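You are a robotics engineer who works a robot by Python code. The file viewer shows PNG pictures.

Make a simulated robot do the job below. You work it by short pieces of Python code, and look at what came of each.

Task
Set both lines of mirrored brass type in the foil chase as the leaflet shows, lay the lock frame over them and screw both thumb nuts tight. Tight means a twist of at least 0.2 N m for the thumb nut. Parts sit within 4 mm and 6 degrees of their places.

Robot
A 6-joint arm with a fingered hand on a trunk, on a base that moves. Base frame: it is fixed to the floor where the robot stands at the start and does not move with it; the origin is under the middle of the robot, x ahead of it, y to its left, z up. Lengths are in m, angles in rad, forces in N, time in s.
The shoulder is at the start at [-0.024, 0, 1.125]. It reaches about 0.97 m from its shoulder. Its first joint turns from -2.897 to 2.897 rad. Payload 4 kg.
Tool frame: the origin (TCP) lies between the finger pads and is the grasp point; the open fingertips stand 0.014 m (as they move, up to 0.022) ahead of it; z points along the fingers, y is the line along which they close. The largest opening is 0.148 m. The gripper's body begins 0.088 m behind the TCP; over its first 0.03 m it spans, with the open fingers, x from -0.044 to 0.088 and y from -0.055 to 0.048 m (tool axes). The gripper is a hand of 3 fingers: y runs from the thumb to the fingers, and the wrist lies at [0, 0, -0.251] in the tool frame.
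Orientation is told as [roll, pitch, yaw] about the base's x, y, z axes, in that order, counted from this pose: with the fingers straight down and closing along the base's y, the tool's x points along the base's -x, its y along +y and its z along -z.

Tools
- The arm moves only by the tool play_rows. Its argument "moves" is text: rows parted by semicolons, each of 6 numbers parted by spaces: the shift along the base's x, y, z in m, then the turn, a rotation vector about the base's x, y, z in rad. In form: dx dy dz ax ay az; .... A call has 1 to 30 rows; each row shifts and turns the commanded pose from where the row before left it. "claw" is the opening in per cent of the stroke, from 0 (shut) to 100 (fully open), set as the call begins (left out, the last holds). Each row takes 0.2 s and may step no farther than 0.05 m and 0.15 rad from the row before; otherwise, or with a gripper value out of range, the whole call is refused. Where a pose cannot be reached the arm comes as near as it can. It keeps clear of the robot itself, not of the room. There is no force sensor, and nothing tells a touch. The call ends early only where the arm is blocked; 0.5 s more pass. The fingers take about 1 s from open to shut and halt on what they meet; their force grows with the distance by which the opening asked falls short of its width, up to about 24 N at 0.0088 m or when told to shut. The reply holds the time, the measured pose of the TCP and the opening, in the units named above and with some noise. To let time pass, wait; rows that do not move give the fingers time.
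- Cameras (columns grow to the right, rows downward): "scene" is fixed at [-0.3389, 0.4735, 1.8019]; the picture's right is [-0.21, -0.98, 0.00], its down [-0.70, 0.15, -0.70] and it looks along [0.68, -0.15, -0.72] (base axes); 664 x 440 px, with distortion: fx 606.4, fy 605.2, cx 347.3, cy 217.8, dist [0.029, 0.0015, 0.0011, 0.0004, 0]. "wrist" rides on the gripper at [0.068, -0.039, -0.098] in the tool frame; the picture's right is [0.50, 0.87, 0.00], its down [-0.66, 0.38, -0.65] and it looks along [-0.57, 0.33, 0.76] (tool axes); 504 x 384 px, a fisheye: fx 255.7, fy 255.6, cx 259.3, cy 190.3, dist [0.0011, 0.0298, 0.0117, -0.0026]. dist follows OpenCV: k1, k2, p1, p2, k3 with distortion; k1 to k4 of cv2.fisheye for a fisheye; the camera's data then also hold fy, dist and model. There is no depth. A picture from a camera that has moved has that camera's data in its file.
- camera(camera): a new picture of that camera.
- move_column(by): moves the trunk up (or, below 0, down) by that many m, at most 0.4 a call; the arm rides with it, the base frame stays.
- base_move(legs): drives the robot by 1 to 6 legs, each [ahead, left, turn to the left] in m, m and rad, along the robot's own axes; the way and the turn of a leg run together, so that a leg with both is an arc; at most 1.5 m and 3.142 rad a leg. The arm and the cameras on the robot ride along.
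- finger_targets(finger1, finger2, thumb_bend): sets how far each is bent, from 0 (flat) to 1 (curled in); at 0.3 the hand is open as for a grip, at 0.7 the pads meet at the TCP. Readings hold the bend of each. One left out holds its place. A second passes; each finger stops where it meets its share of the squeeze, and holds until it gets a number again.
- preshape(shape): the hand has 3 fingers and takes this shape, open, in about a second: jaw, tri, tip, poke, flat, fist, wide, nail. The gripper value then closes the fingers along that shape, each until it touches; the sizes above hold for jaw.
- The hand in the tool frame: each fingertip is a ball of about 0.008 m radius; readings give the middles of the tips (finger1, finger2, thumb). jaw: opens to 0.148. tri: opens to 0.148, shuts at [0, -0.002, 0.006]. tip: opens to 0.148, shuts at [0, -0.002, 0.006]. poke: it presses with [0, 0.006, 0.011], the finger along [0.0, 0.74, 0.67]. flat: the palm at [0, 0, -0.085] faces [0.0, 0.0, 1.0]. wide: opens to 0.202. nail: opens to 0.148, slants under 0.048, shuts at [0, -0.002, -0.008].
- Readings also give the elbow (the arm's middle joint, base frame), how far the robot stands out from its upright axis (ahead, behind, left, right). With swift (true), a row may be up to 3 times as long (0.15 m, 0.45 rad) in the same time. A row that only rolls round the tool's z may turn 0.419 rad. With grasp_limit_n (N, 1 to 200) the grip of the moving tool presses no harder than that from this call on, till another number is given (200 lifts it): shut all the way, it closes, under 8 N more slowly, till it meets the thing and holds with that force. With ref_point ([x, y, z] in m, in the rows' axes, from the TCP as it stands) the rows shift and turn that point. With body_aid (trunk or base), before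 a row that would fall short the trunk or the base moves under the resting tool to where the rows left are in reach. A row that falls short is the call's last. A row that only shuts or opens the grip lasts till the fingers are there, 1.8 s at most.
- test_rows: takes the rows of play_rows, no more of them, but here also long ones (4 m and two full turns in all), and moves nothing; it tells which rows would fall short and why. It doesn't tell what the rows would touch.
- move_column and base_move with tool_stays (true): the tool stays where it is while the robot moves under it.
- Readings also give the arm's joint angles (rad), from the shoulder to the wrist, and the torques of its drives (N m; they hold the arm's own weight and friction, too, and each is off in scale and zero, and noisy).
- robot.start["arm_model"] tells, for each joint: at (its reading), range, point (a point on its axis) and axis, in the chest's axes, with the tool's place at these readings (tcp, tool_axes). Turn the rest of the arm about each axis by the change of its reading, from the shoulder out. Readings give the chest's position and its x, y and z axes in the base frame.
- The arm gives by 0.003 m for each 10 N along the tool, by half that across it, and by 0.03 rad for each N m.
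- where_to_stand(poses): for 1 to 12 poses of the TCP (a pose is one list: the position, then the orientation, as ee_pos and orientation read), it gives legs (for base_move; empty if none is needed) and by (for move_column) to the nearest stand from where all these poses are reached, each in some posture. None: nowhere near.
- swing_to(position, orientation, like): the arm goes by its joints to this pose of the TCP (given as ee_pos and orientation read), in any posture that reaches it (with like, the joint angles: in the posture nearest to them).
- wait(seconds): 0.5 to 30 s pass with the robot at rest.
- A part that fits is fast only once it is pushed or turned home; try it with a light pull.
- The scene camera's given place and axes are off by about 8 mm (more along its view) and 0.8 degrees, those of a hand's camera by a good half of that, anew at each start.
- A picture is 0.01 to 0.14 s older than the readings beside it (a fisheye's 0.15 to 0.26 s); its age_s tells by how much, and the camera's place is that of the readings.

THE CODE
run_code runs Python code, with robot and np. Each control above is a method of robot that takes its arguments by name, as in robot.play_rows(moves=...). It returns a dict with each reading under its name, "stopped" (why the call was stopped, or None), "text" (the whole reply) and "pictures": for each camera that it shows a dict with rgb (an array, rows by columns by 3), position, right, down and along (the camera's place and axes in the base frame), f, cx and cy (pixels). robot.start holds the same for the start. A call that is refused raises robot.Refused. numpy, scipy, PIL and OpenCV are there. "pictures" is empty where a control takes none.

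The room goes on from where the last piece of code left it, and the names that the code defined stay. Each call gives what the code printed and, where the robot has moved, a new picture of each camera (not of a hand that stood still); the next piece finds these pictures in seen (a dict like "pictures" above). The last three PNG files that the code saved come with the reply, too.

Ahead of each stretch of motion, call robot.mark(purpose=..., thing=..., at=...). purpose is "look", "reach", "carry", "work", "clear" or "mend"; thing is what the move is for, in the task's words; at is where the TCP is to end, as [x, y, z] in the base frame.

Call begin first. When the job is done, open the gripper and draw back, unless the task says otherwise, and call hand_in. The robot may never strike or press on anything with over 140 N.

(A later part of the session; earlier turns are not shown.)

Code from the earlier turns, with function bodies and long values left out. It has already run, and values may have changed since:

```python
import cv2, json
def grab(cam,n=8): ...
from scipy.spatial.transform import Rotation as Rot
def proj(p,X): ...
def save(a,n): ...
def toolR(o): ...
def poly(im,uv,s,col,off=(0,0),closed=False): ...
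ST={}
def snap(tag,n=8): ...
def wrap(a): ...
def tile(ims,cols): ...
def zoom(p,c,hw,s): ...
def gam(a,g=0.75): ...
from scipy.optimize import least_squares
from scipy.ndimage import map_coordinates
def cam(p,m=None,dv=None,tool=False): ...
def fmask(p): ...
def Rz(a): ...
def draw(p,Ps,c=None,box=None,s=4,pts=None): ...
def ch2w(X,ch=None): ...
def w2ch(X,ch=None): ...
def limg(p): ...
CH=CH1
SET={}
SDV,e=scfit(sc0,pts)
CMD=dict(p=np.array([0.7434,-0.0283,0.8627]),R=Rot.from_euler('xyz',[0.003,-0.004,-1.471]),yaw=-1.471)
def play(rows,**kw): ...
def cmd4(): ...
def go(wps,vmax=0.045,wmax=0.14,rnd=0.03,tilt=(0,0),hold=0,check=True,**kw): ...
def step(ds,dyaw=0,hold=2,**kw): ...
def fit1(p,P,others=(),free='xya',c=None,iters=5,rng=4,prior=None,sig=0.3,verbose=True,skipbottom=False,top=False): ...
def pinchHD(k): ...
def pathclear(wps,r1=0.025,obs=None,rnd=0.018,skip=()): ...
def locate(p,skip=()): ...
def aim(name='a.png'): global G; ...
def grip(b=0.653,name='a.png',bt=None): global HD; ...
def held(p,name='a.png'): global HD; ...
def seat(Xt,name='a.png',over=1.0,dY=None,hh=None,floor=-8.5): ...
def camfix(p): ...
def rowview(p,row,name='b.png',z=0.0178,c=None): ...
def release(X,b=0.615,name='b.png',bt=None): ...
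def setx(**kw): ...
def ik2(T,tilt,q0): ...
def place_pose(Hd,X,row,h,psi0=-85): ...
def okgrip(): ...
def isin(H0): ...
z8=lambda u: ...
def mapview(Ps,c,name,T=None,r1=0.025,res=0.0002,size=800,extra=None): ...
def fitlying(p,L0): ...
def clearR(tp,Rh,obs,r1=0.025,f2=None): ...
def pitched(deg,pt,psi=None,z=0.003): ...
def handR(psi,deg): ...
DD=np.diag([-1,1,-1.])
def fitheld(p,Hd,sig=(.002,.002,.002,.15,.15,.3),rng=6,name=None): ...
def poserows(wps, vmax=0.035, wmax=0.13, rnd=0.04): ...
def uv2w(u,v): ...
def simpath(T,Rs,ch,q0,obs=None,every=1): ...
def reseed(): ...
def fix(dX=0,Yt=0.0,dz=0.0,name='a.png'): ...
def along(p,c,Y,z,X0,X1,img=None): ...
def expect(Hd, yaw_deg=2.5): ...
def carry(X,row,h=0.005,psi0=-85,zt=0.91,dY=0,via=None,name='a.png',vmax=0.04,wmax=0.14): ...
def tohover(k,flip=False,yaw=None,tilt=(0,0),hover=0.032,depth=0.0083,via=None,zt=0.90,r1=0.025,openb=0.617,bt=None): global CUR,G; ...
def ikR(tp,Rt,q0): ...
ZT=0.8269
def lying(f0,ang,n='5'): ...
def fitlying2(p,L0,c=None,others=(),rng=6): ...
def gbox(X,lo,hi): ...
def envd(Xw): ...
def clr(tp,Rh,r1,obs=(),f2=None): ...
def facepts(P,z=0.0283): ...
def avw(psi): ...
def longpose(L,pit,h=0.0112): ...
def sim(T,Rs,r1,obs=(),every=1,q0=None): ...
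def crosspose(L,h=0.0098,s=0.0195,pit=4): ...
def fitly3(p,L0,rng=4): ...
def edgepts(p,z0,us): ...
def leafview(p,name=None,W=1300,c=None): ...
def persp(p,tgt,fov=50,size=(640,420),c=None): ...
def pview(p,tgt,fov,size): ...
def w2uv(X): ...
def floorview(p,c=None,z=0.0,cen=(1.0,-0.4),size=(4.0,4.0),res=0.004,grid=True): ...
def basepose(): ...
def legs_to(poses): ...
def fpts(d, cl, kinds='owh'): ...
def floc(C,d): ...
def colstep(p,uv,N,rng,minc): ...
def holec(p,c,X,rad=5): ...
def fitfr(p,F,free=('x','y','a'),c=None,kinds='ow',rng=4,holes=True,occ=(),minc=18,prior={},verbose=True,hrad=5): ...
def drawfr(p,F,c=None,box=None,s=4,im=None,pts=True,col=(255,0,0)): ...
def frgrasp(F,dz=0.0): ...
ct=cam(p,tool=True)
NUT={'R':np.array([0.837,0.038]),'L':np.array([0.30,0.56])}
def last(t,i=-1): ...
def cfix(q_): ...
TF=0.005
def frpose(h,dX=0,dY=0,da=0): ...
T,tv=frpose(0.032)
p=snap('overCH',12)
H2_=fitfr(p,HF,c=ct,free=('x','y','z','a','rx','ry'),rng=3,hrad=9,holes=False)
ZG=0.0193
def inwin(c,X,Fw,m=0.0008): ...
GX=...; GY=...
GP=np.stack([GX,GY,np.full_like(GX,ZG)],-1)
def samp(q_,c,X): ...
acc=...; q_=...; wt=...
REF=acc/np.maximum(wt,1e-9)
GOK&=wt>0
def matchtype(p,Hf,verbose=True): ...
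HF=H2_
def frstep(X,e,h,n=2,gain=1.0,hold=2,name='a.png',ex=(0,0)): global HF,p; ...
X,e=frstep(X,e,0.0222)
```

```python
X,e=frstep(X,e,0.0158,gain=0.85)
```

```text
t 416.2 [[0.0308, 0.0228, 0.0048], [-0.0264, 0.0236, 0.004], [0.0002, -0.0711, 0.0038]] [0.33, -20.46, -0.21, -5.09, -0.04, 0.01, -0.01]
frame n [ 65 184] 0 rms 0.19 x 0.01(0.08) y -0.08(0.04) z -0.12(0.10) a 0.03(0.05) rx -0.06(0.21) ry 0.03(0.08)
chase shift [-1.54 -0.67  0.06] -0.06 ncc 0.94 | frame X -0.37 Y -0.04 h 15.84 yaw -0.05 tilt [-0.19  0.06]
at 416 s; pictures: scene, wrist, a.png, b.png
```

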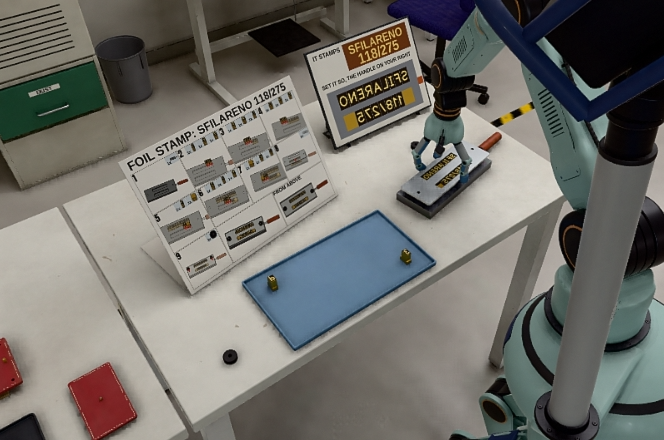

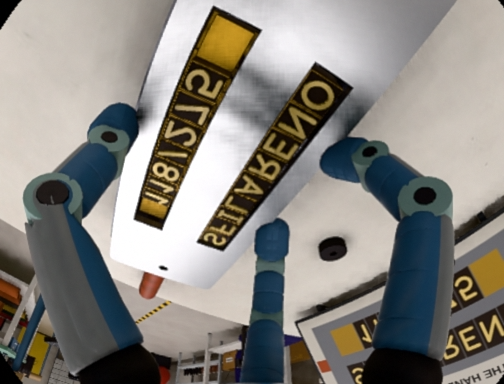

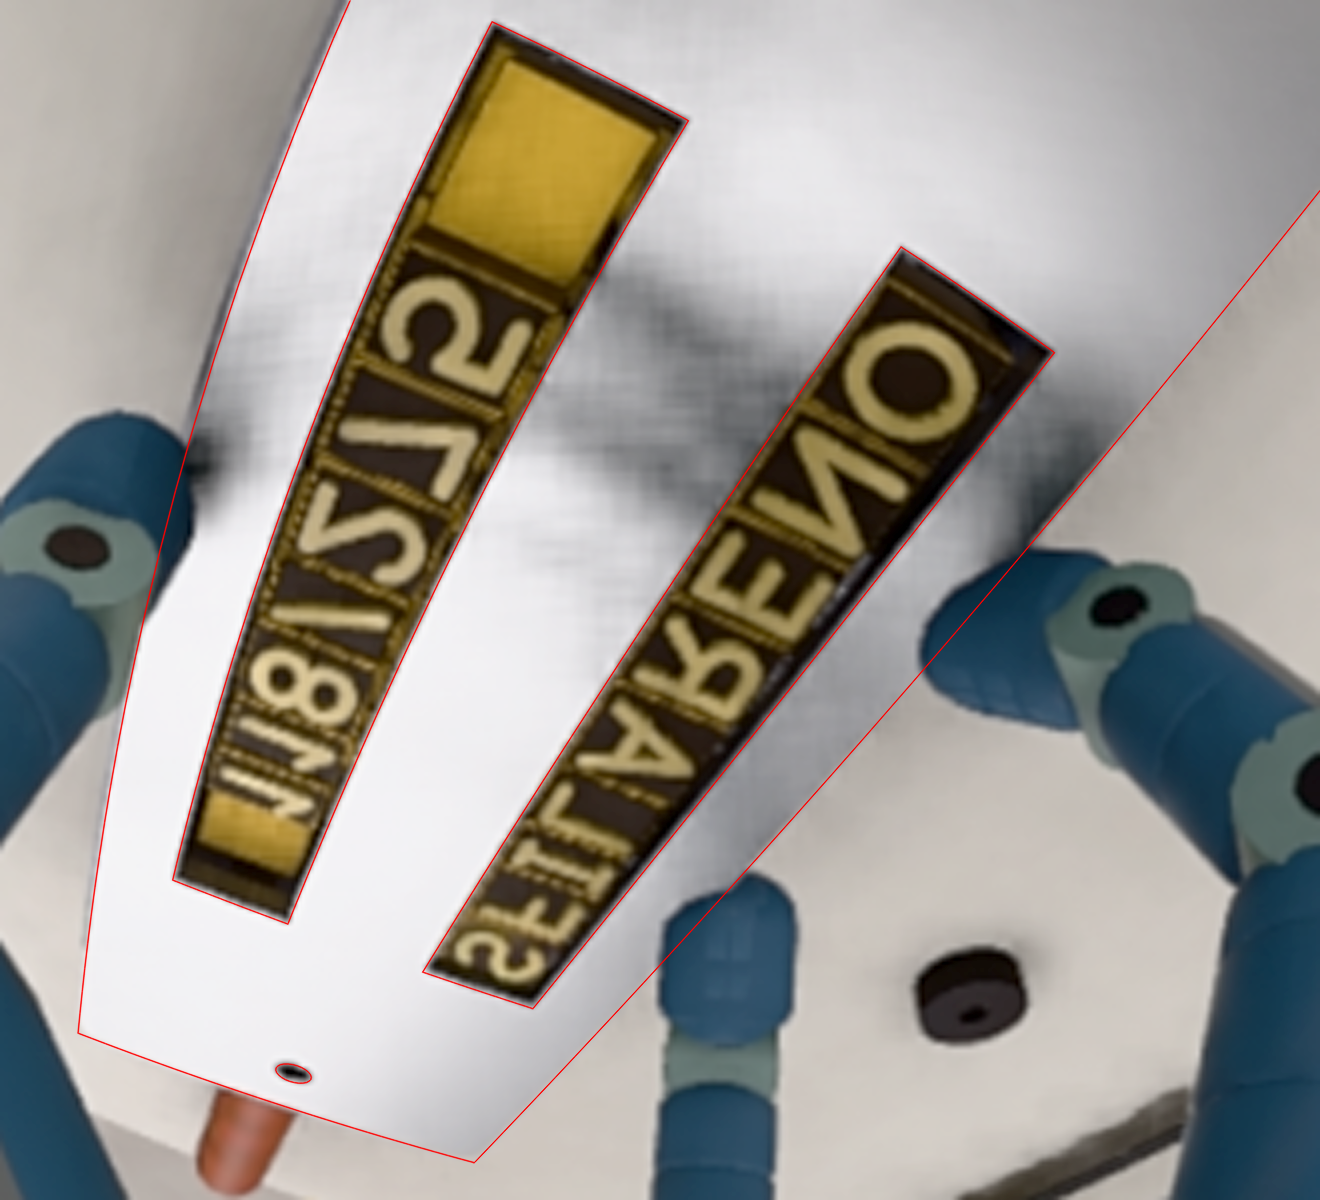

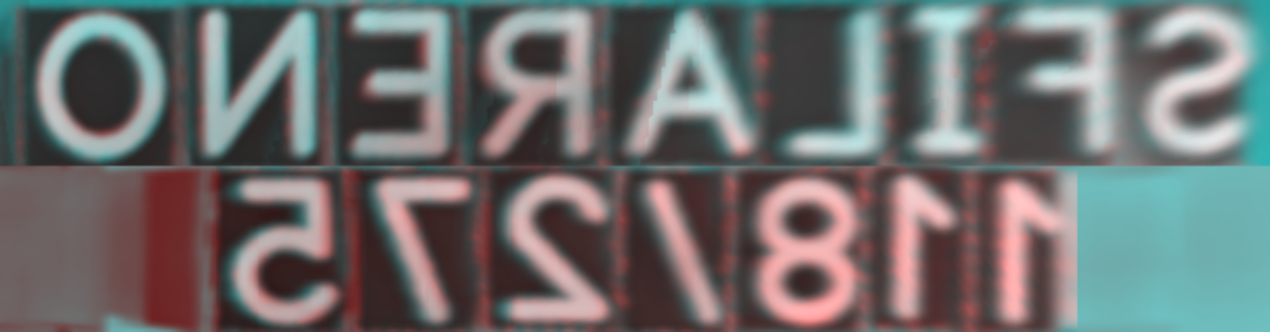

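```python
X,e=frstep(X,e,0.0075,gain=1.0,n=3)
save(gam(zoom(p,(163,268),20,14)),'c.png')
```

```text
t 417.3 [[0.0308, 0.0228, 0.0048], [-0.0264, 0.0236, 0.004], [0.0002, -0.0711, 0.0038]] [0.21, -20.96, -0.1, -4.94, -0.07, 0.07, -0.01]
frame n [ 59 182] 0 rms 0.40 x 0.02(0.08) y -0.03(0.04) z 0.12(0.11) a 0.01(0.05) rx 0.30(0.23) ry -0.02(0.08)
chase shift [-1.17 -0.84 -0.21] -0.04 ncc 0.95 | frame X 0.50 Y -0.49 h 7.53 yaw -0.06 tilt [0.11 0.05]
at 417 s; pictures: scene, wrist, a.png, b.png, c.png
```

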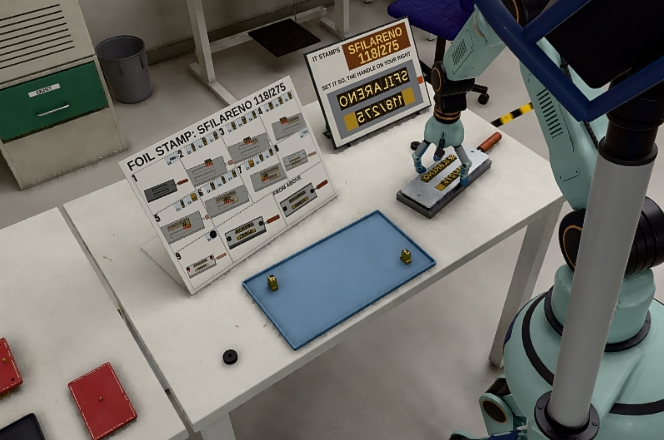

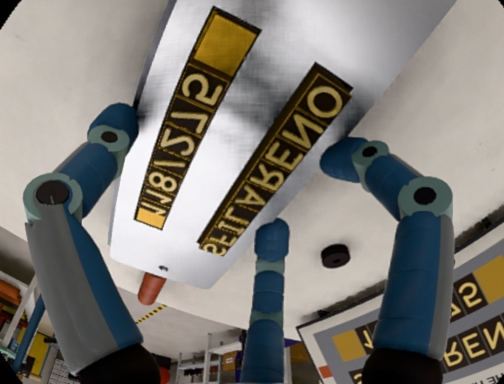

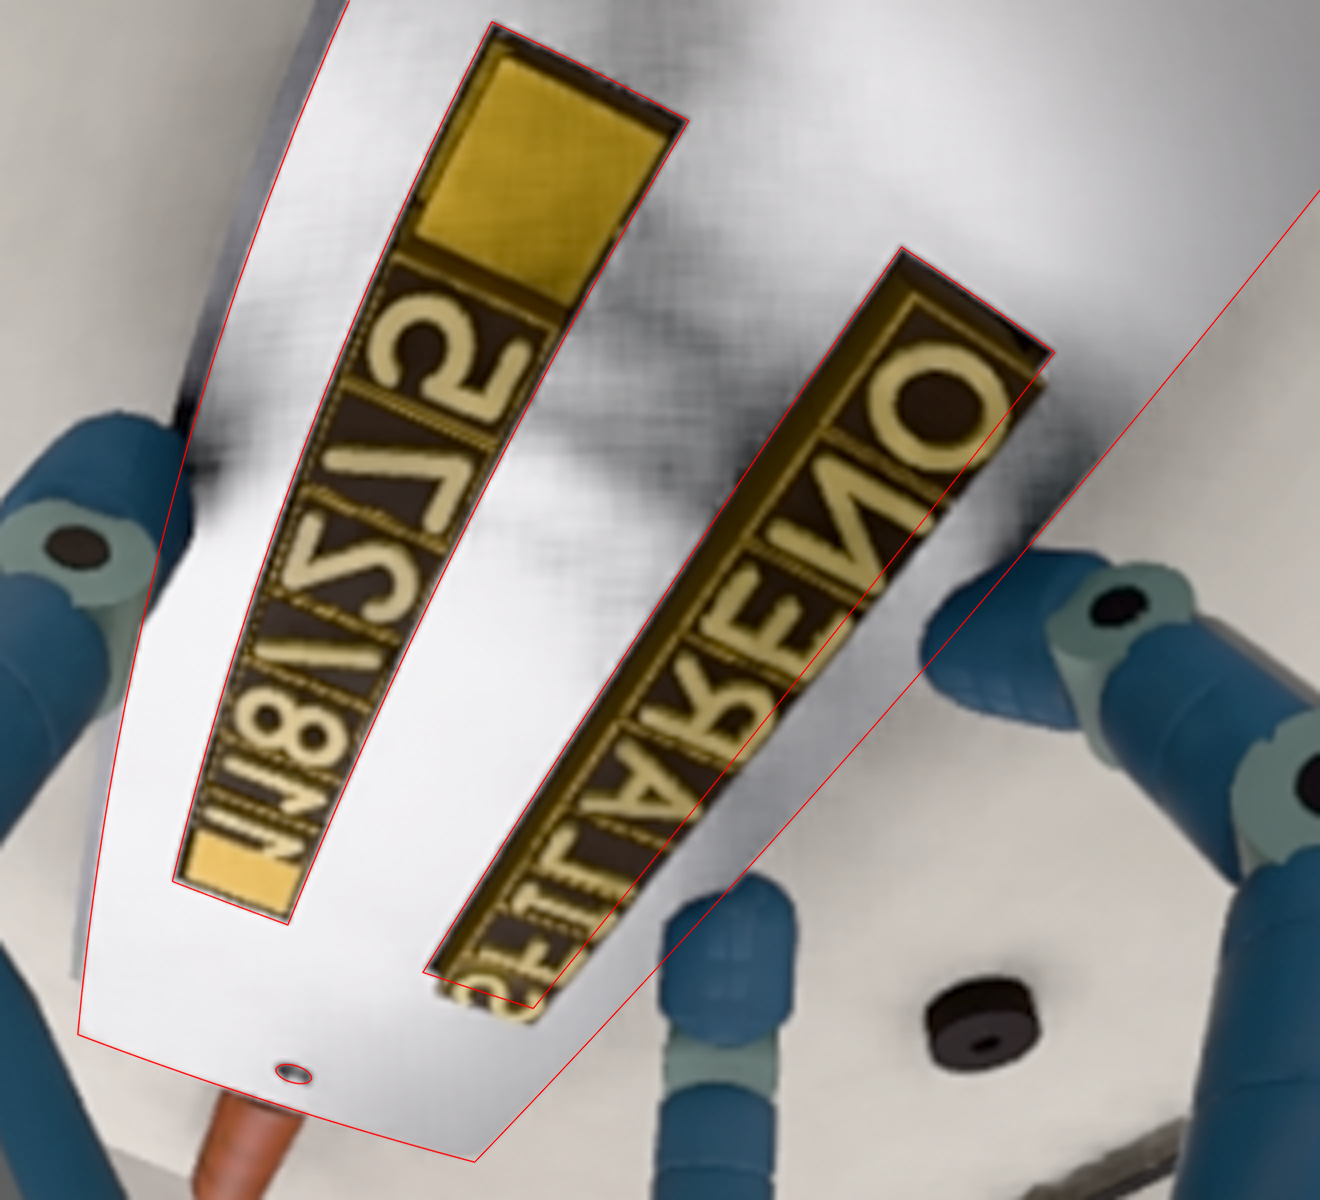

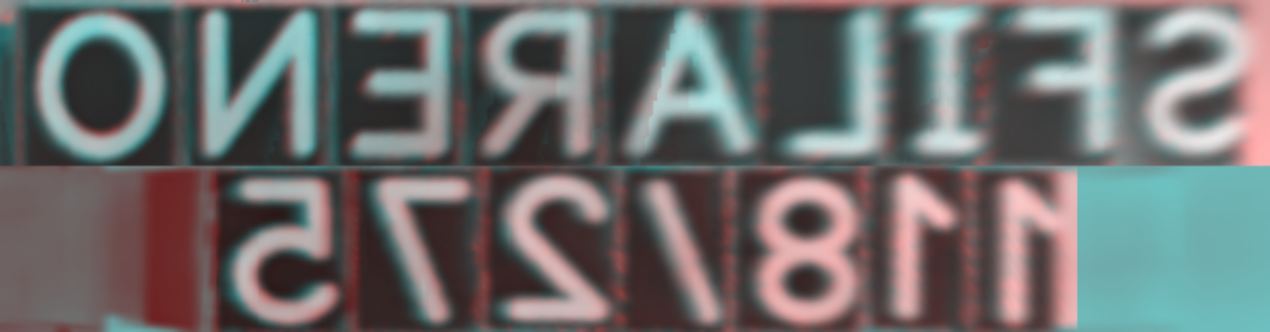

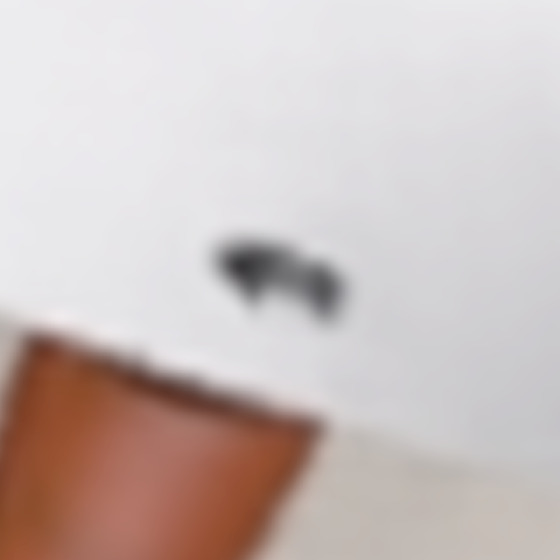

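```python
r=step([(-0.2,0.2,-1.2),(0,0,-0.8)],hold=1)
robot.mark(purpose='clear',thing='lock frame',at=(CMD['p']+(0,0,0.04)).round(4).tolist())
r=play([np.zeros(6)],claw=100); print(r['clock'],r['fingertips'])
p=snap('relFR',12); Hq=dict(HF,o=HF['o']+(0,0,0.0055)); Hq=fitfr(p,Hq,c=ct,free=('x','y','z','a','rx','ry'),rng=5,kinds='o',holes=False)
save(drawfr(p,Hq,c=ct,box=(90,0,420,300),s=4),'a.png'); X,e=matchtype(p,Hq)
sc=grab('scene',10); sc['dv']=SDV; save(gam(zoom(sc,(447,175),60,9)),'c.png')
```

```text
t 418.1 asked [-0.2  0.2 -2. ] tips [0.0308, 0.0228, 0.0048] [0.0002, -0.0711, 0.0038] tau -19.6 -3.97
419.6 [[0.0724, 0.0421, 0.0058], [-0.0717, 0.0413, 0.0061], [0.0001, -0.0833, 0.0068]]
frame n [114   0] 0 rms 0.12 x -0.35(1.02) y 0.61(0.19) z 0.03(0.25) a 0.02(0.09) rx 0.07(0.66) ry 0.01(0.17)
chase shift [-0.08 -1.13 -0.48] -0.02 ncc 0.95 | frame X -0.19 Y -0.73 h 0.08 yaw -0.06 tilt [0.29 0.06]
at 420 s; pictures: scene, wrist, a.png, b.png, c.png
```

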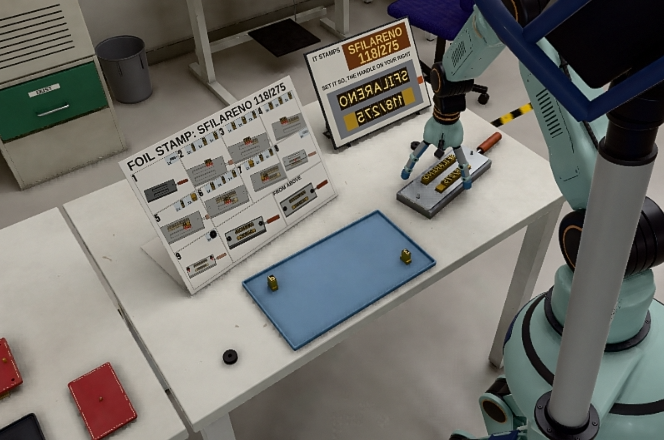

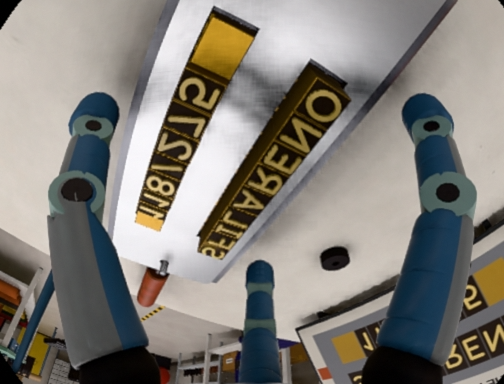

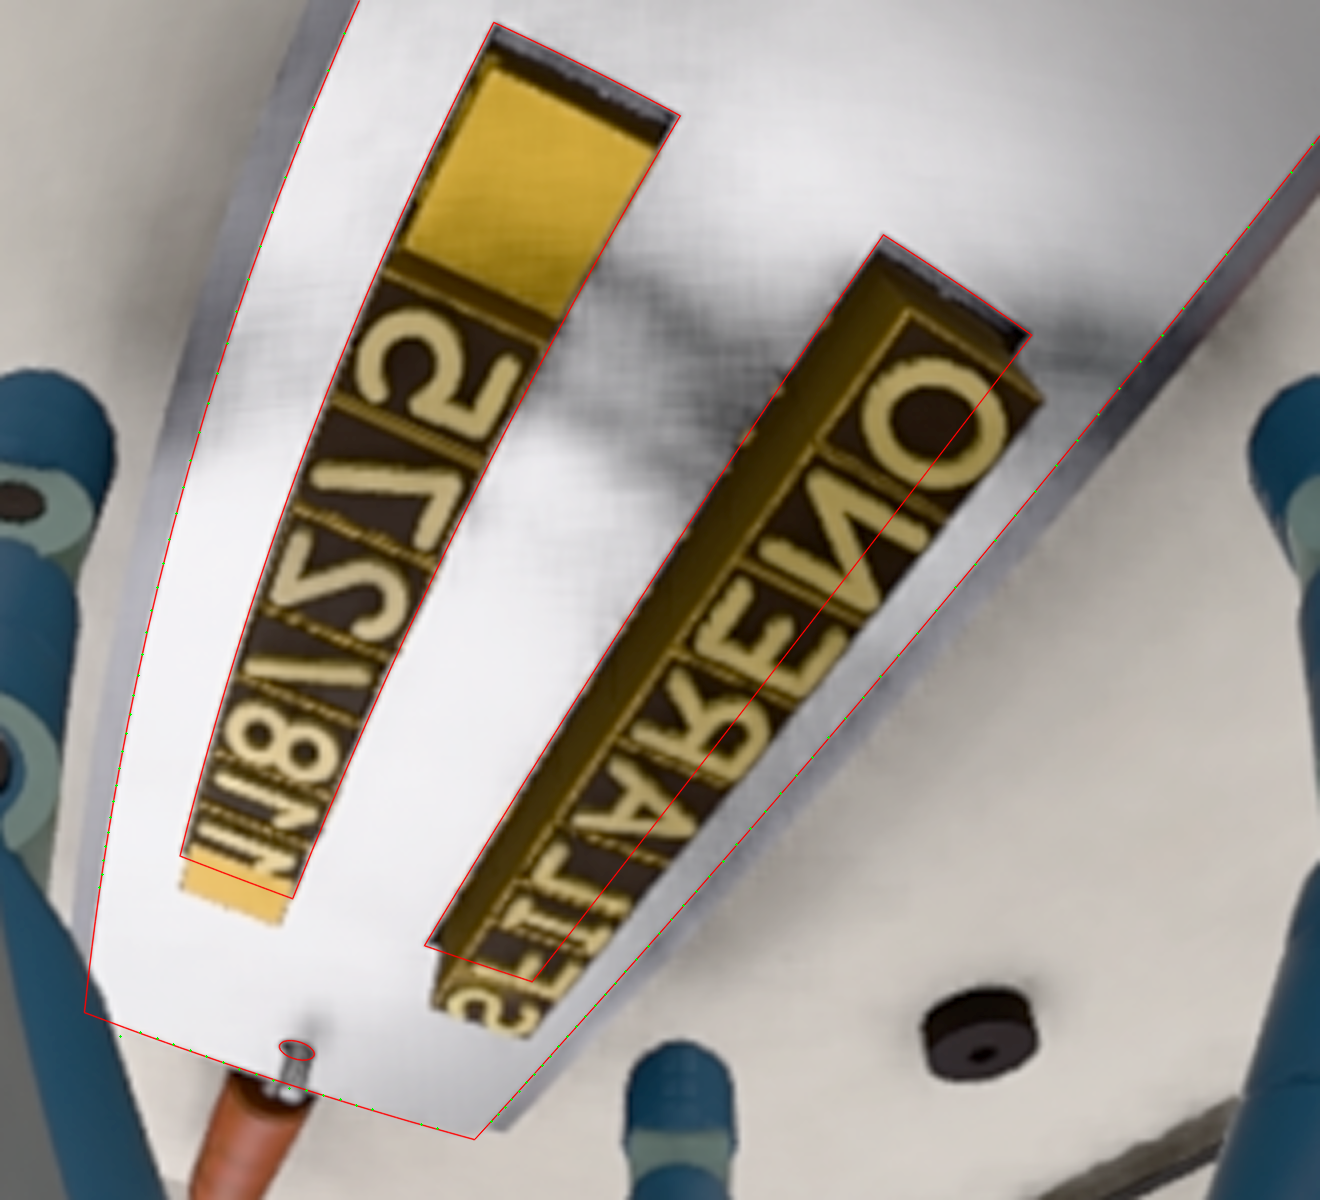

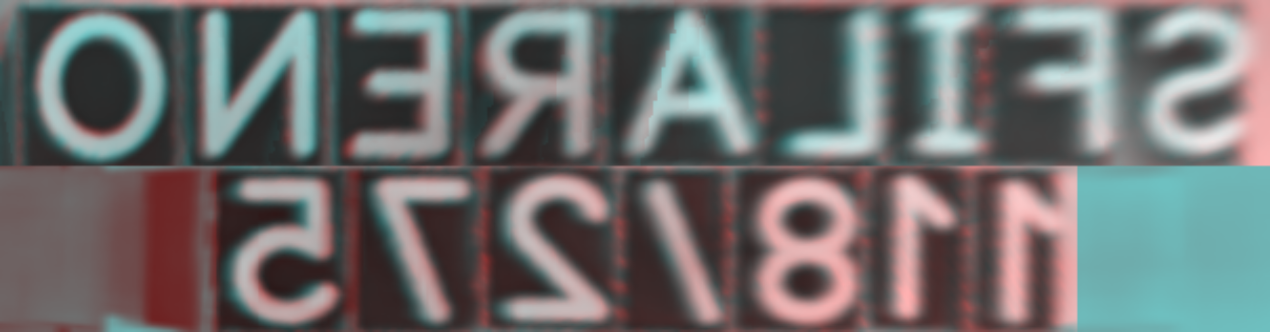

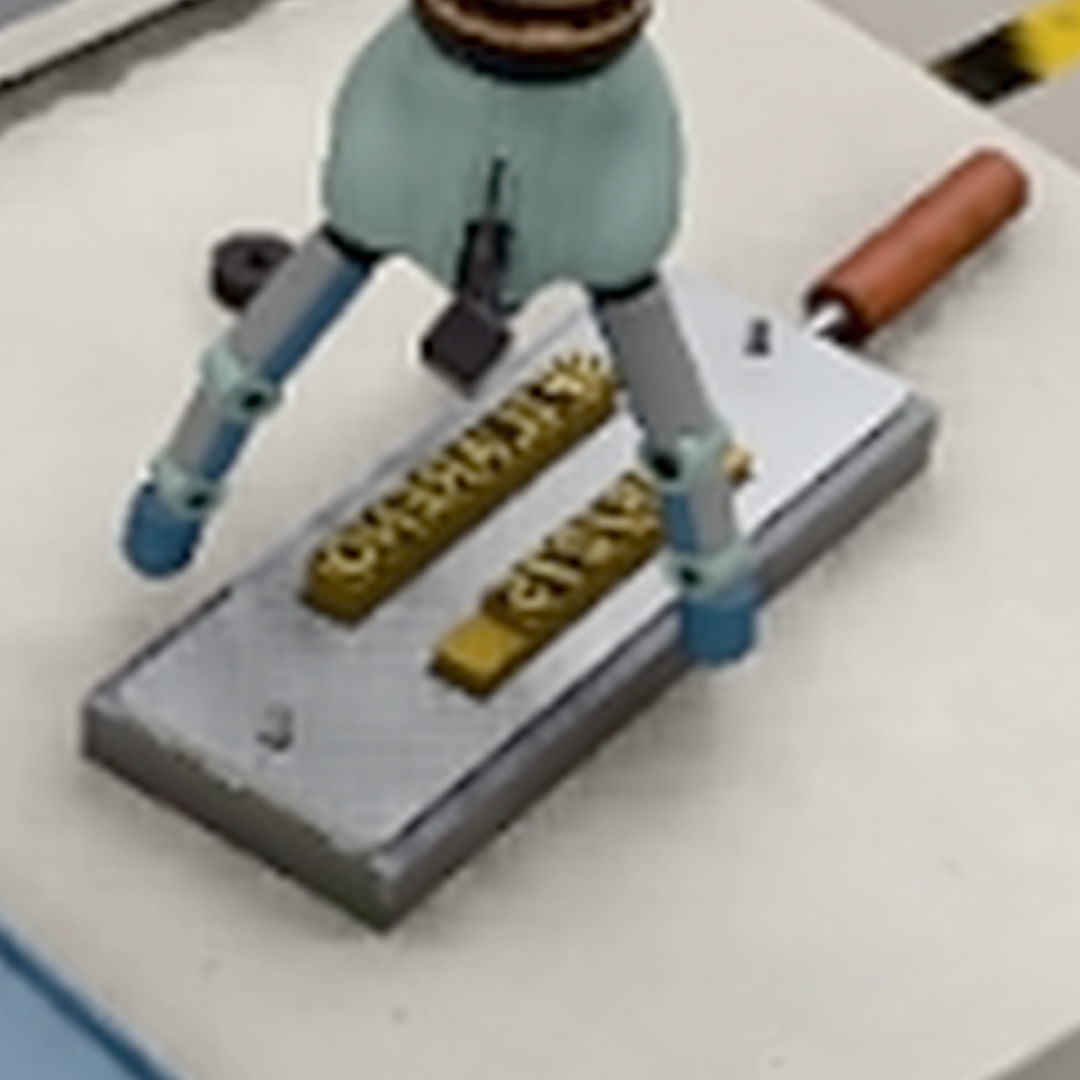

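```python
ND=dict(r=0.013,H=0.011)
def nutsil(c,N,n=48):
    # outline points of a cylinder standing at N['p'] (foot centre), as (angle, level)
    R=N.get('R',np.eye(3)); o=(c['position']-N['p'])@R; th=np.linspace(0,2*np.pi,n,endpoint=False); e=np.c_[np.cos(th),np.sin(th)]
    face=((o[:2]-N['r']*e)*e).sum(1)>0; return np.c_[th,np.where(face,0.,1.)]
def nutX(C,N): return np.c_[N['r']*np.cos(C[:,0]),N['r']*np.sin(C[:,0]),N['H']*C[:,1]]@N.get('R',np.eye(3)).T+N['p']
def fitnut(views,N0,free=('x','y'),cs=None,rng=5,dxy=0.0,verbose=True,hole=True,mask=True,prior={}):
    pr=dict(x=.01,y=.01,z=.004,r=.003,H=.004,rx=.1,ry=.1); pr.update(prior); sg=np.array([pr[k] for k in free]); nf=len(free); cs=cs or [cam(q) for q in views]
    def mk(v,i=None):
        d=dict(zip(free,v[:nf]*sg)); N=dict(N0,p=N0['p']+(d.get('x',0),d.get('y',0),d.get('z',0)),r=N0['r']+d.get('r',0),H=N0['H']+d.get('H',0),R=Rot.from_rotvec([d.get('rx',0),d.get('ry',0),0]).as_matrix()@N0.get('R',np.eye(3)))
        if i is not None and dxy: N['p']=N['p']+v[nf+3*i:nf+3*i+3]*dxy
        return N
    v=np.zeros(nf+(3*len(views) if dxy else 0))
    for it in range(6):
        M=[]
        for i,(q_,c) in enumerate(zip(views,cs)):
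            N=mk(v,i); C=nutsil(c,N); uv=proj(c,nutX(C,N)); tg=proj(c,nutX(C+(0.01,0),N))-uv; tg/=np.linalg.norm(tg,axis=1)[:,None]; Nn=np.c_[tg[:,1],-tg[:,0]]
            Nn*=np.sign(((uv-uv.mean(0))*Nn).sum(1))[:,None]; Hh,Ww=q_['rgb'].shape[:2]
            k=(uv[:,0]>6)&(uv[:,0]<Ww-7)&(uv[:,1]>6)&(uv[:,1]<Hh-7)
            if mask: k[k]&=fmask(q_)[np.round(uv[k,1]).astype(int),np.round(uv[k,0]).astype(int)]==0
            C,uv,Nn=C[k],uv[k],Nn[k]; o=colstep(q_,uv,Nn,rng if it<4 else 2,60); k=~np.isnan(o); h=None
            if hole:
                u=proj(c,(N['p']+N['R'][:,2]*N['H'])[None])[0]; sc_=np.linalg.norm(uv-uv.mean(0),axis=1).max()/N['r']; rad=max(2,int(0.0042*sc_)); x0,y0=int(round(u[0])),int(round(u[1])); w=limg(q_)[y0-rad:y0+rad+1,x0-rad:x0+rad+1]
                if w.shape==(2*rad+1,)*2:
                    hi=np.percentile(w,70); d=np.clip(hi-w-0.4*(hi-w.min()),0,None); gy,gx=np.mgrid[-rad:rad+1,-rad:rad+1]
                    if d.max()>4: h=np.array([x0+(d*gx).sum()/d.sum(),y0+(d*gy).sum()/d.sum()])
            M.append((C[k],(uv+np.nan_to_num(o)[:,None]*Nn)[k],Nn[k],h))
        def f(v):
            E=[]
            for i,(c,m) in enumerate(zip(cs,M)):
                N=mk(v,i); e=((proj(c,nutX(m[0],N))-m[1])*m[2]).sum(1)/0.35; E.append(np.sign(e)*np.sqrt(2*np.log1p(e*e/2))*0.6)
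                if m[3] is not None: E.append((proj(c,(N['p']+N['R'][:,2]*N['H'])[None])[0]-m[3])/0.5)
            return np.r_[np.concatenate(E),v]
        s_=least_squares(f,v,x_scale=.05); v=s_.x
    N=mk(v); sd=np.sqrt(np.diag(np.linalg.inv(s_.jac.T@s_.jac)))[:nf]*sg
    for i,(q_,m) in enumerate(zip(views,M)): q_['npts']=m[1]; q_['nut']=mk(v,i)
    if verbose: print('nut n',[len(m[0]) for m in M],'rms %.2f'%(np.std(s_.fun[:-len(v)])*.58),'p',(N['p']*1000).round(1),'r %.2f H %.2f'%(N['r']*1e3,N['H']*1e3),'sd',(sd*1000).round(2),np.degrees(Rot.from_matrix(N['R']).as_rotvec()[:2]).round(1) if 'rx' in free else '')
    return N
def drawnut(q_,N=None,c=None,hw=24,s=9,pts=True):
    c=c or cam(q_); N=N or q_['nut']; u=proj(c,(N['p']+N.get('R',np.eye(3))[:,2]*N['H']/2)[None])[0]; b=(int(np.clip(u[0]-hw,0,q_['rgb'].shape[1]-2*hw)),int(np.clip(u[1]-hw,0,q_['rgb'].shape[0]-2*hw)))
    im=cv2.resize(q_['rgb'][b[1]:b[1]+2*hw,b[0]:b[0]+2*hw],None,fx=s,fy=s,interpolation=cv2.INTER_CUBIC); im=(255*(im/255.)**0.55).astype(np.uint8); th=np.linspace(0,2*np.pi,60)
    for l in(0,1): poly(im,proj(c,nutX(np.c_[th,np.full(60,l)],N)),s,(255,0,0),b)
    poly(im,proj(c,nutX(np.c_[th,np.ones(60)],dict(N,r=0.0025))),s,(255,0,0),b)
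    if pts and 'npts' in q_:
        for x in q_['npts']: cv2.circle(im,tuple(np.round((x-b+.5)*s-.5).astype(int)),1,(0,255,0),-1)
    return im
vs=[last('relFR'),last('overCH'),last('rel1b'),last('rel1a')]
NR=fitnut(vs,dict(ND,p=np.r_[NUT['R'],ZT]),free=('x','y','r','H'),dxy=0.001)
vs2=[last('hoverQ2'),last('hover5'),last('hover7'),last('hover1a')]
NL_=fitnut(vs2,dict(NR,p=np.r_[NUT['L'],ZT]),free=('x','y','r','H'),dxy=0.001,rng=7)
save(tile([drawnut(q_,s=6,hw=26) for q_ in vs+vs2],4),'a.png')
```

```text
nut n [48, 48, 40, 27] rms 0.09 p [837.2  39.4 826.9] r 12.74 H 9.46 sd [0.88 0.51 0.13 0.22] 
nut n [48, 31, 33, 48] rms 0.09 p [308.2 554.9 826.9] r 12.95 H 9.63 sd [0.59 0.68 0.12 0.24]
at 420 s; pictures: a.png
```

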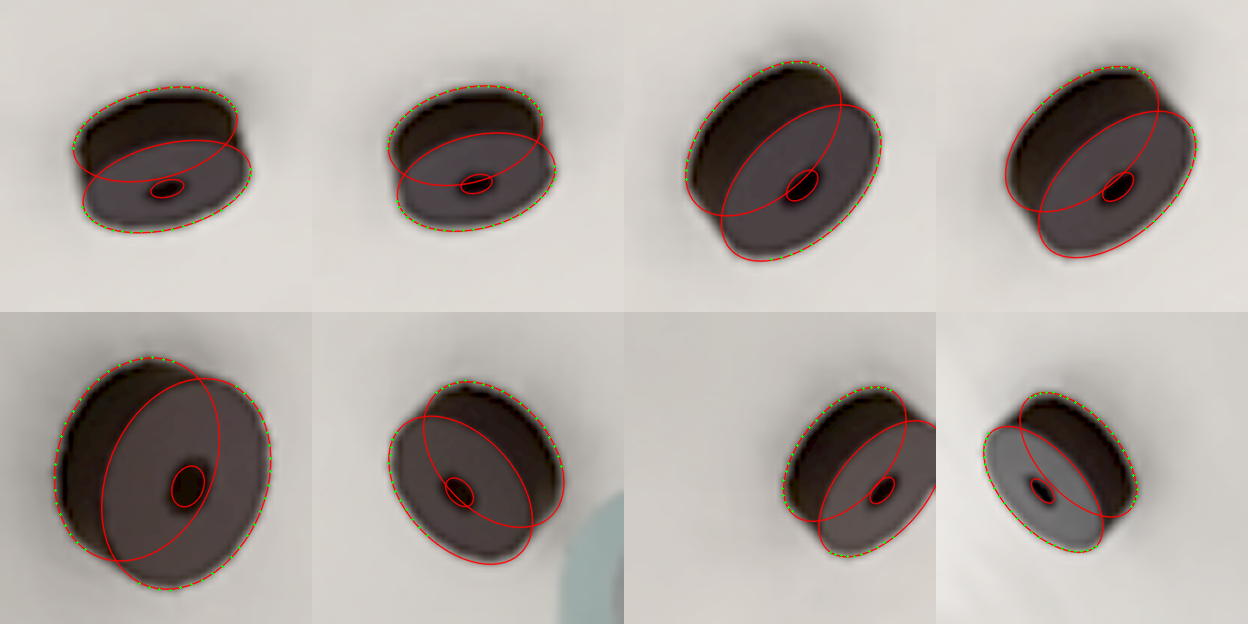

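```python
import inspect
ps=robot.camera(camera='scene')['pictures']['scene']; pw=robot.camera(camera='wrist')['pictures']['wrist']
from PIL import Image
Image.fromarray(cv2.resize(ps['rgb'],None,fx=1.8,fy=1.8,interpolation=cv2.INTER_CUBIC)).save('s.png')
Image.fromarray(cv2.resize(pw['rgb'],None,fx=2,fy=2,interpolation=cv2.INTER_CUBIC)).save('w.png')
print(NR,NL_,CH)
print(robot.start['text'][:3000])
```

```text
{'r': np.float64(0.012736452113478803), 'H': np.float64(0.009457182921767535), 'p': array([0.83717212, 0.03937197, 0.8269    ]), 'R': array([[1., 0., 0.],
       [0., 1., 0.],
       [0., 0., 1.]])} {'r': np.float64(0.012946177095017152), 'H': np.float64(0.0096320722268083), 'p': array([0.30821057, 0.55485433, 0.8269    ]), 'R': array([[1., 0., 0.],
       [0., 1., 0.],
       [0., 0., 1.]])} {'a': np.float64(0.620327834729391), 'L': np.float64(0.12084380724094355), 'W': np.float64(0.023185553376616198), 'pitch': np.float64(0.041799384191132605), 'dep': np.float64(0.008810382116352267), 'LL': np.float64(0.2496064192191297), 'WW': np.float64(0.0994519510988671), 'o': array([0.69204649, 0.0110933 , 0.8468998 ])}
clock: 0.0
ee_pos: [0.3425, 0.0465, 1.1499]
orientation: [0.001, -0.001, 0.002]
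width: 0.1477
shape: jaw
bend: [0.3, 0.3, 0.3]
fingertips: [[0.0718, 0.0411, 0.0062], [-0.0707, 0.0409, 0.0066], [0.0001, -0.0821, 0.0064]]
joint angles: [-0.14, -0.136, 0.0, 1.974, -0.019, 1.173, -1.426]
joint torques: [-1.09, -8.6, -0.22, -6.45, -0.08, -0.01, -0.01]
elbow: [0.0121, -0.0009, 1.498]
trunk travel left (down, up): [-0.275, 0.042]
robot x, y, heading: [-0.0008, 0.0029, 0.0]
stands out: [0.425, 0.278, 0.34, 0.26]
chest position: [-0.0534, 0.001, 1.129]
chest axes: [[0.9912, 0.0, -0.1322], [0.0, 1.0, 0.0], [0.1322, 0.0, 0.9912]]
at 420 s; pictures: s.png, w.png
```

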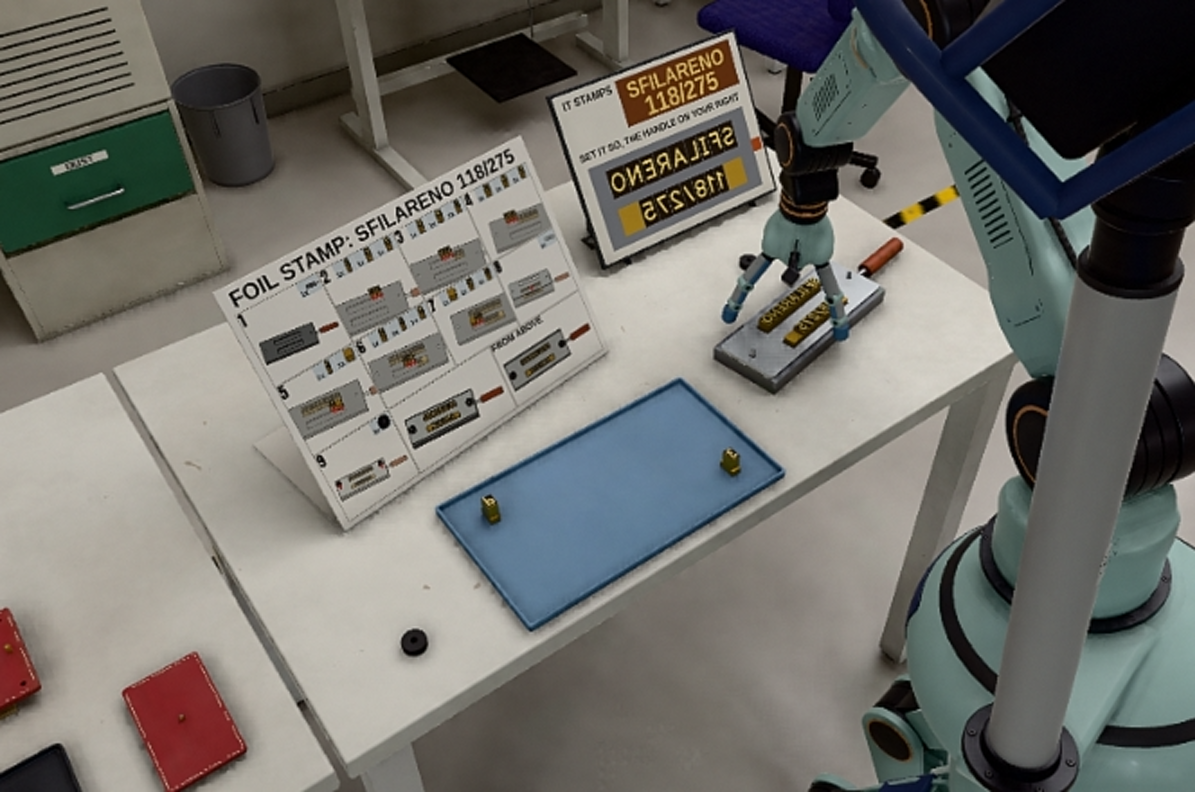

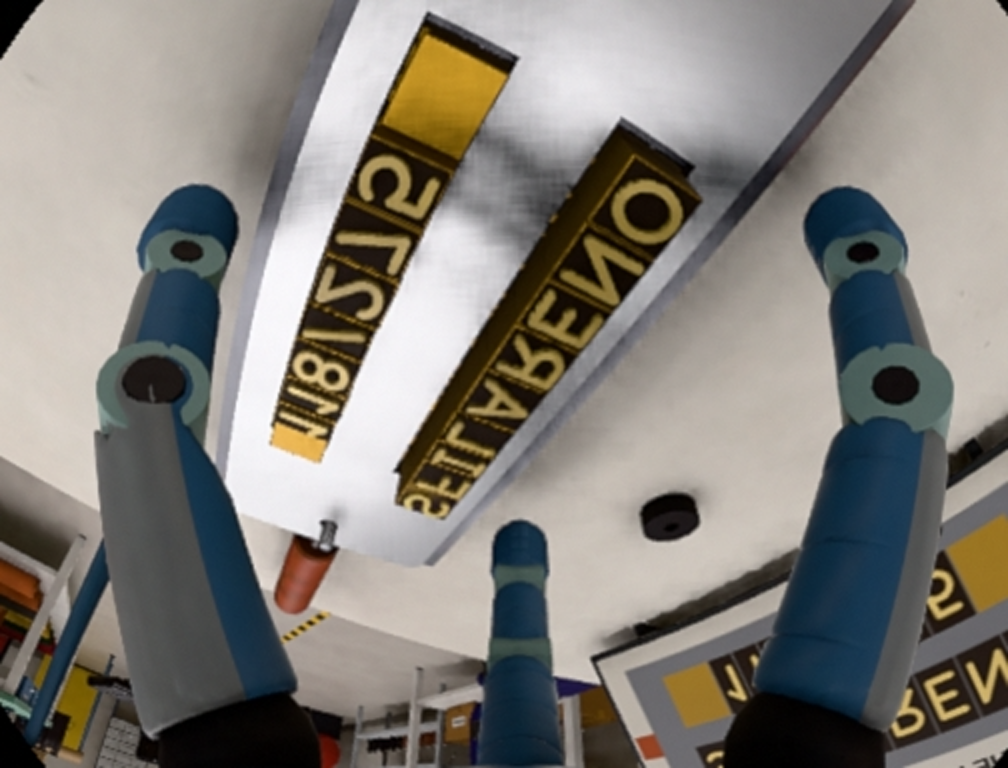

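```python
c0=cmd4(); print(c0)
pre=snap('nr_pre',6)
robot.mark(purpose='clear',thing='lock frame',at=[float(c0[0]+.004),float(c0[1]+.001),0.902])
go([[c0[0],c0[1],0.885,c0[3]],[c0[0]+.006,c0[1]+.001,0.902,c0[3]+0.04]],vmax=0.03,rnd=0.012)
robot.mark(purpose='reach',thing='thumb nut (right)',at=[float(NR['p'][0]),float(NR['p'][1]),ZT+0.0115])
go([[0.775,0.031,0.912,np.radians(-25)],[NR['p'][0],NR['p'][1],0.895,np.radians(2)],[NR['p'][0],NR['p'][1],0.862,np.radians(5)]],claw=26,hold=2,rnd=0.025)
p=snap('nr1',10); print(ST['fingertips'],ST['width'],ST['joint torques'])
N1=fitnut([p],NR,free=('x','y'),rng=8)
N2=fitnut([p],N1,free=('x','y','z'),rng=4)
save(tile([cv2.resize(gam(p['rgb']),None,fx=1.6,fy=1.6),drawnut(p,hw=40,s=7)],2),'a.png')
```

```text
[ 0.71205494  0.02316752  0.8561301  -0.96024547]
t 420.6 pos [0.7179, 0.0241, 0.9003] ori [-0.001, 0.002, -0.922] read-cmd [-0.2 -0.1 -1.7] q [ 29.  34.  98.   6.  41. -33.]
t 423.3 pos [0.8371, 0.0396, 0.8625] ori [0.001, -0.004, 0.086] read-cmd [-0.1  0.2  0.5] q [ 29.  53.  65.   5.  55. -89.]
[[0.0228, 0.0131, 0.0062], [-0.0225, 0.013, 0.0052], [0.0001, -0.0267, 0.0058]] 0.0373 [0.72, -23.38, -0.03, -6.04, 0.0, -0.03, 0.03]
nut n [47] rms 0.12 p [840.2  37.  826.9] r 12.74 H 9.46 sd [0.11 0.1 ] 
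nut n [47] rms 0.13 p [839.   36.1 829.3] r 12.74 H 9.46 sd [0.27 0.19 0.49]
at 423 s; pictures: scene, wrist, a.png
```

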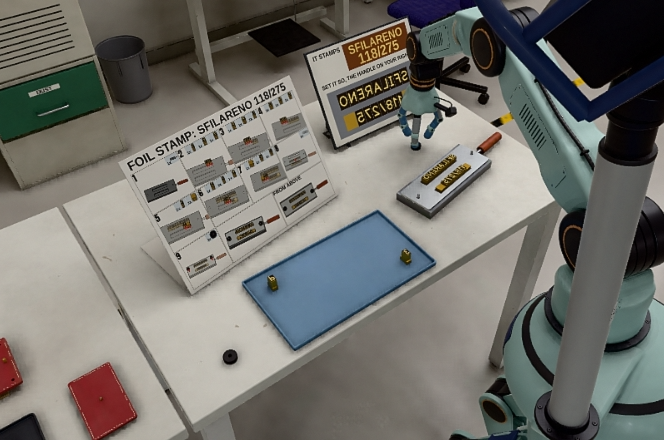

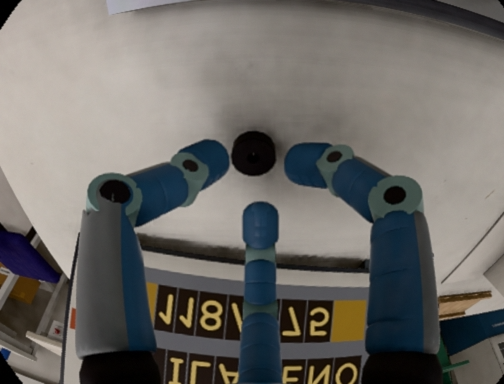

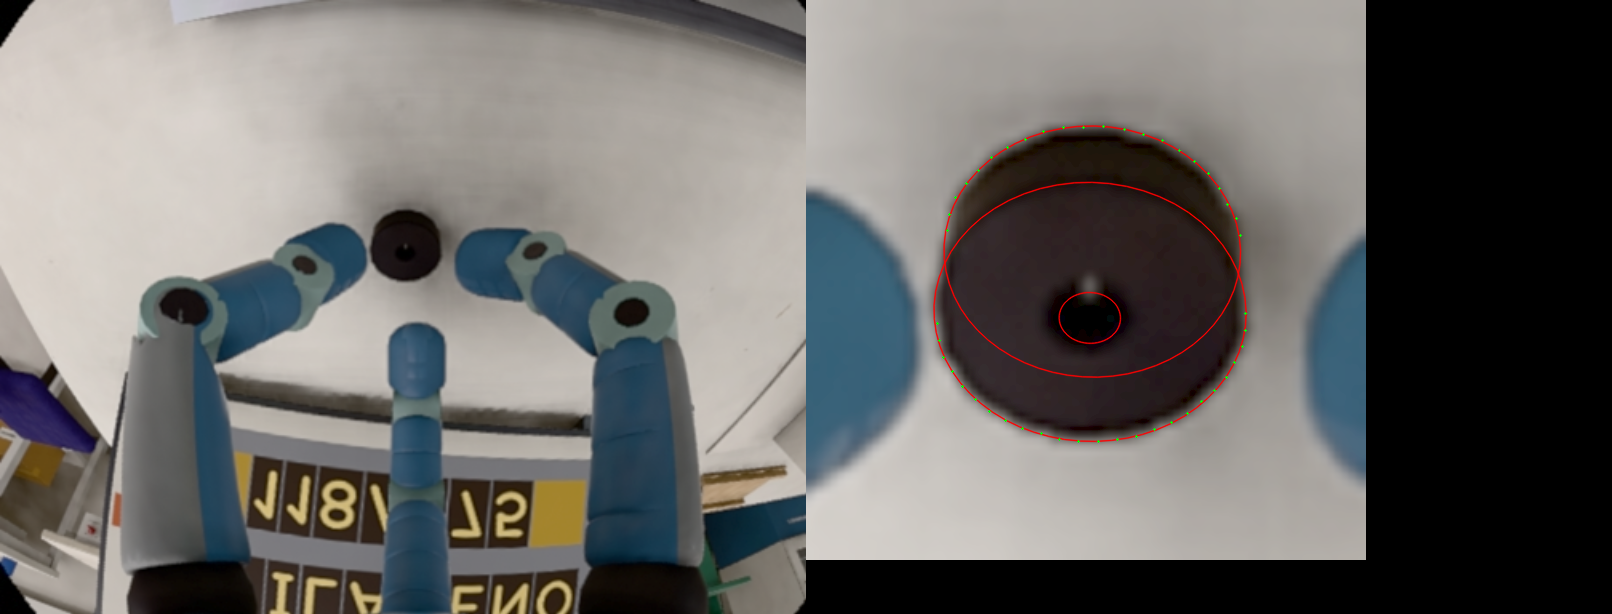

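```python
def nut_tool(p,N0=None,free=('x','y','z'),**kw):
    # nut fit from one wrist picture; gives foot centre in the tool frame (mm)
    N=fitnut([p],N0,free=free,**kw); return N,((N['p']-p['tp'])@toolR(p['to'])*1000).round(1)
c0=cmd4()
go([[0.8393,0.0362,c0[2]-0.010,c0[3]],[0.8393,0.0362,c0[2]-0.018,c0[3]]],vmax=0.012,rnd=0.004,hold=2)
p=snap('nr2',10); print(ST['fingertips'],ST['width'],ST['joint torques'])
N3,t=nut_tool(p,N2,rng=6); print(t)
N4=fitnut([last('nr1'),p],N3,free=('x','y','z','r','H'),rng=3,dxy=0.0004)
print(((N4['p']-p['tp'])@toolR(p['to'])*1000).round(1))
save(tile([cv2.resize(gam(p['rgb']),None,fx=1.6,fy=1.6),drawnut(p,hw=50,s=6)],2),'a.png')
```

```text
t 424.4 pos [0.8397, 0.0368, 0.8436] ori [0.001, -0.004, 0.086] read-cmd [ 0.4  0.6 -0.4] q [ 29.  55.  64.   5.  54. -89.]
[[0.0226, 0.0136, 0.0054], [-0.0228, 0.0145, 0.0069], [0.0001, -0.0267, 0.0058]] 0.038 [0.51, -24.34, -0.22, -5.79, -0.07, -0.06, -0.01]
nut n [46] rms 0.11 p [838.8  36.8 828.1] r 12.74 H 9.46 sd [0.24 0.18 0.38] 
[ 1.   0.  15.5]
nut n [47, 46] rms 0.13 p [840.1  37.3 826.6] r 12.97 H 9.55 sd [1.7  1.17 3.03 0.33 0.44] 
[-0.3  0.4 17. ]
at 424 s; pictures: scene, wrist, a.png
```

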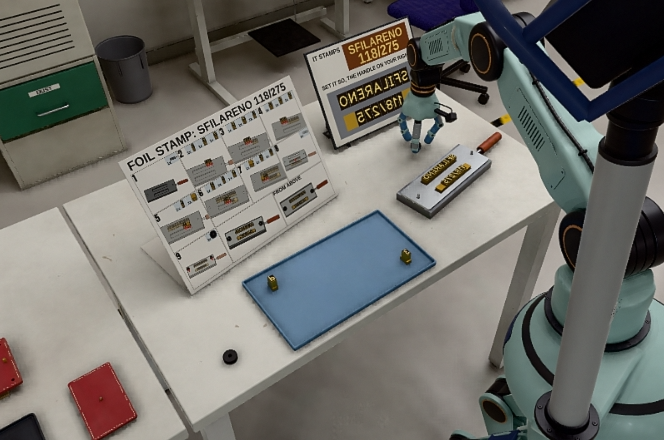

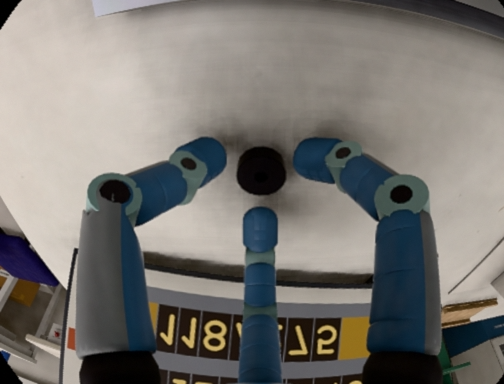

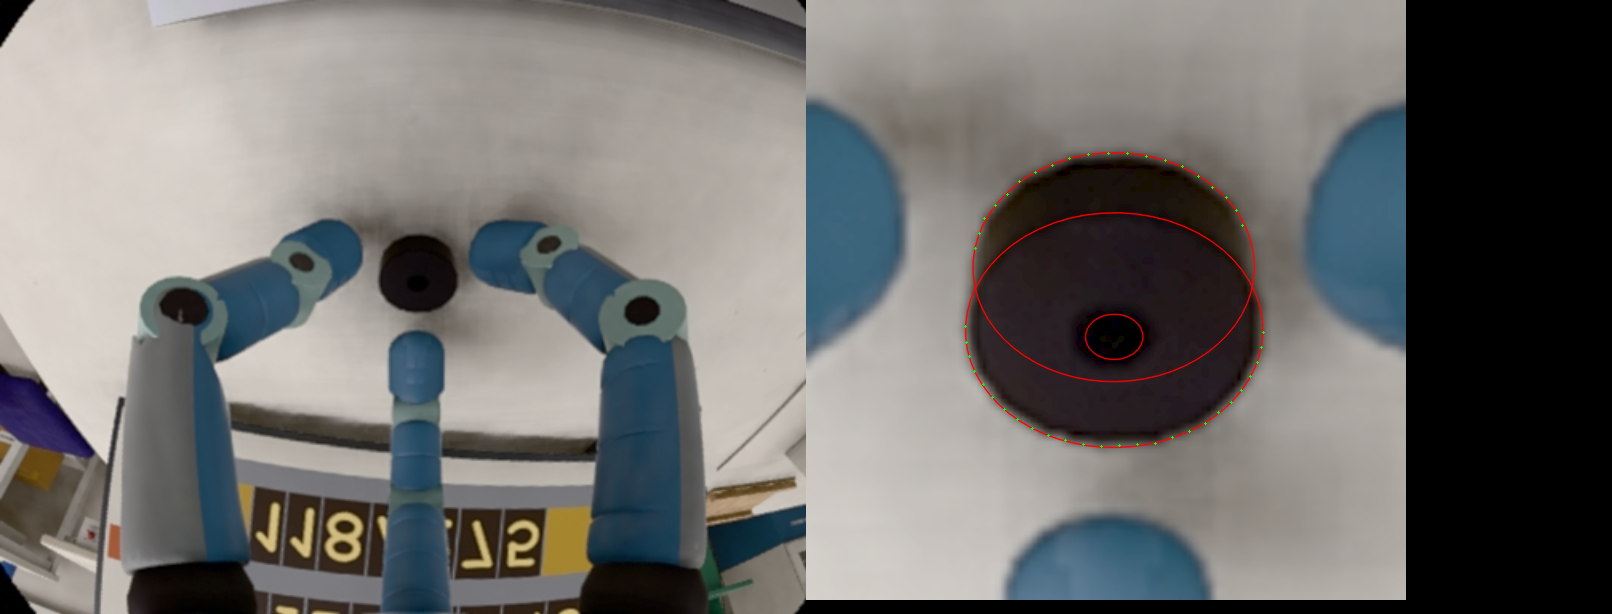

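```python
def dz(ds,hold=2,dxy=(0,0),**kw):
    rows=[np.r_[dxy[0]/1000/len(ds),dxy[1]/1000/len(ds),d/1000,0,0,0] for d in ds]+[np.zeros(6)]*hold
    r=play(rows,**kw); print('t',r['clock'],'cmd',(CMD['p']*1000).round(1),'read',r['ee_pos'],'w',r['width'],'tips',r['fingertips'],'tau',r['joint torques']); return r
dz([-3,-1.8])
p=snap('nr3',10)
N5,t=nut_tool(p,N3,rng=6); print(t)
save(tile([cv2.resize(gam(p['rgb']),None,fx=1.6,fy=1.6),drawnut(p,hw=60,s=5)],2),'a.png')
```

```text
t 425.3 cmd [839.3  36.2 839.2] read [0.8404, 0.0365, 0.839] w 0.038 tips [[0.0226, 0.0136, 0.0054], [-0.0228, 0.0145, 0.0069], [0.0001, -0.0267, 0.0058]] tau [0.5, -24.42, -0.13, -5.79, -0.07, -0.02, -0.02]
nut n [33] rms 0.12 p [839.7  36.5 827.9] r 12.74 H 9.46 sd [0.29 0.19 0.44] 
[ 0.7  0.1 11.1]
at 425 s; pictures: scene, wrist, a.png
```

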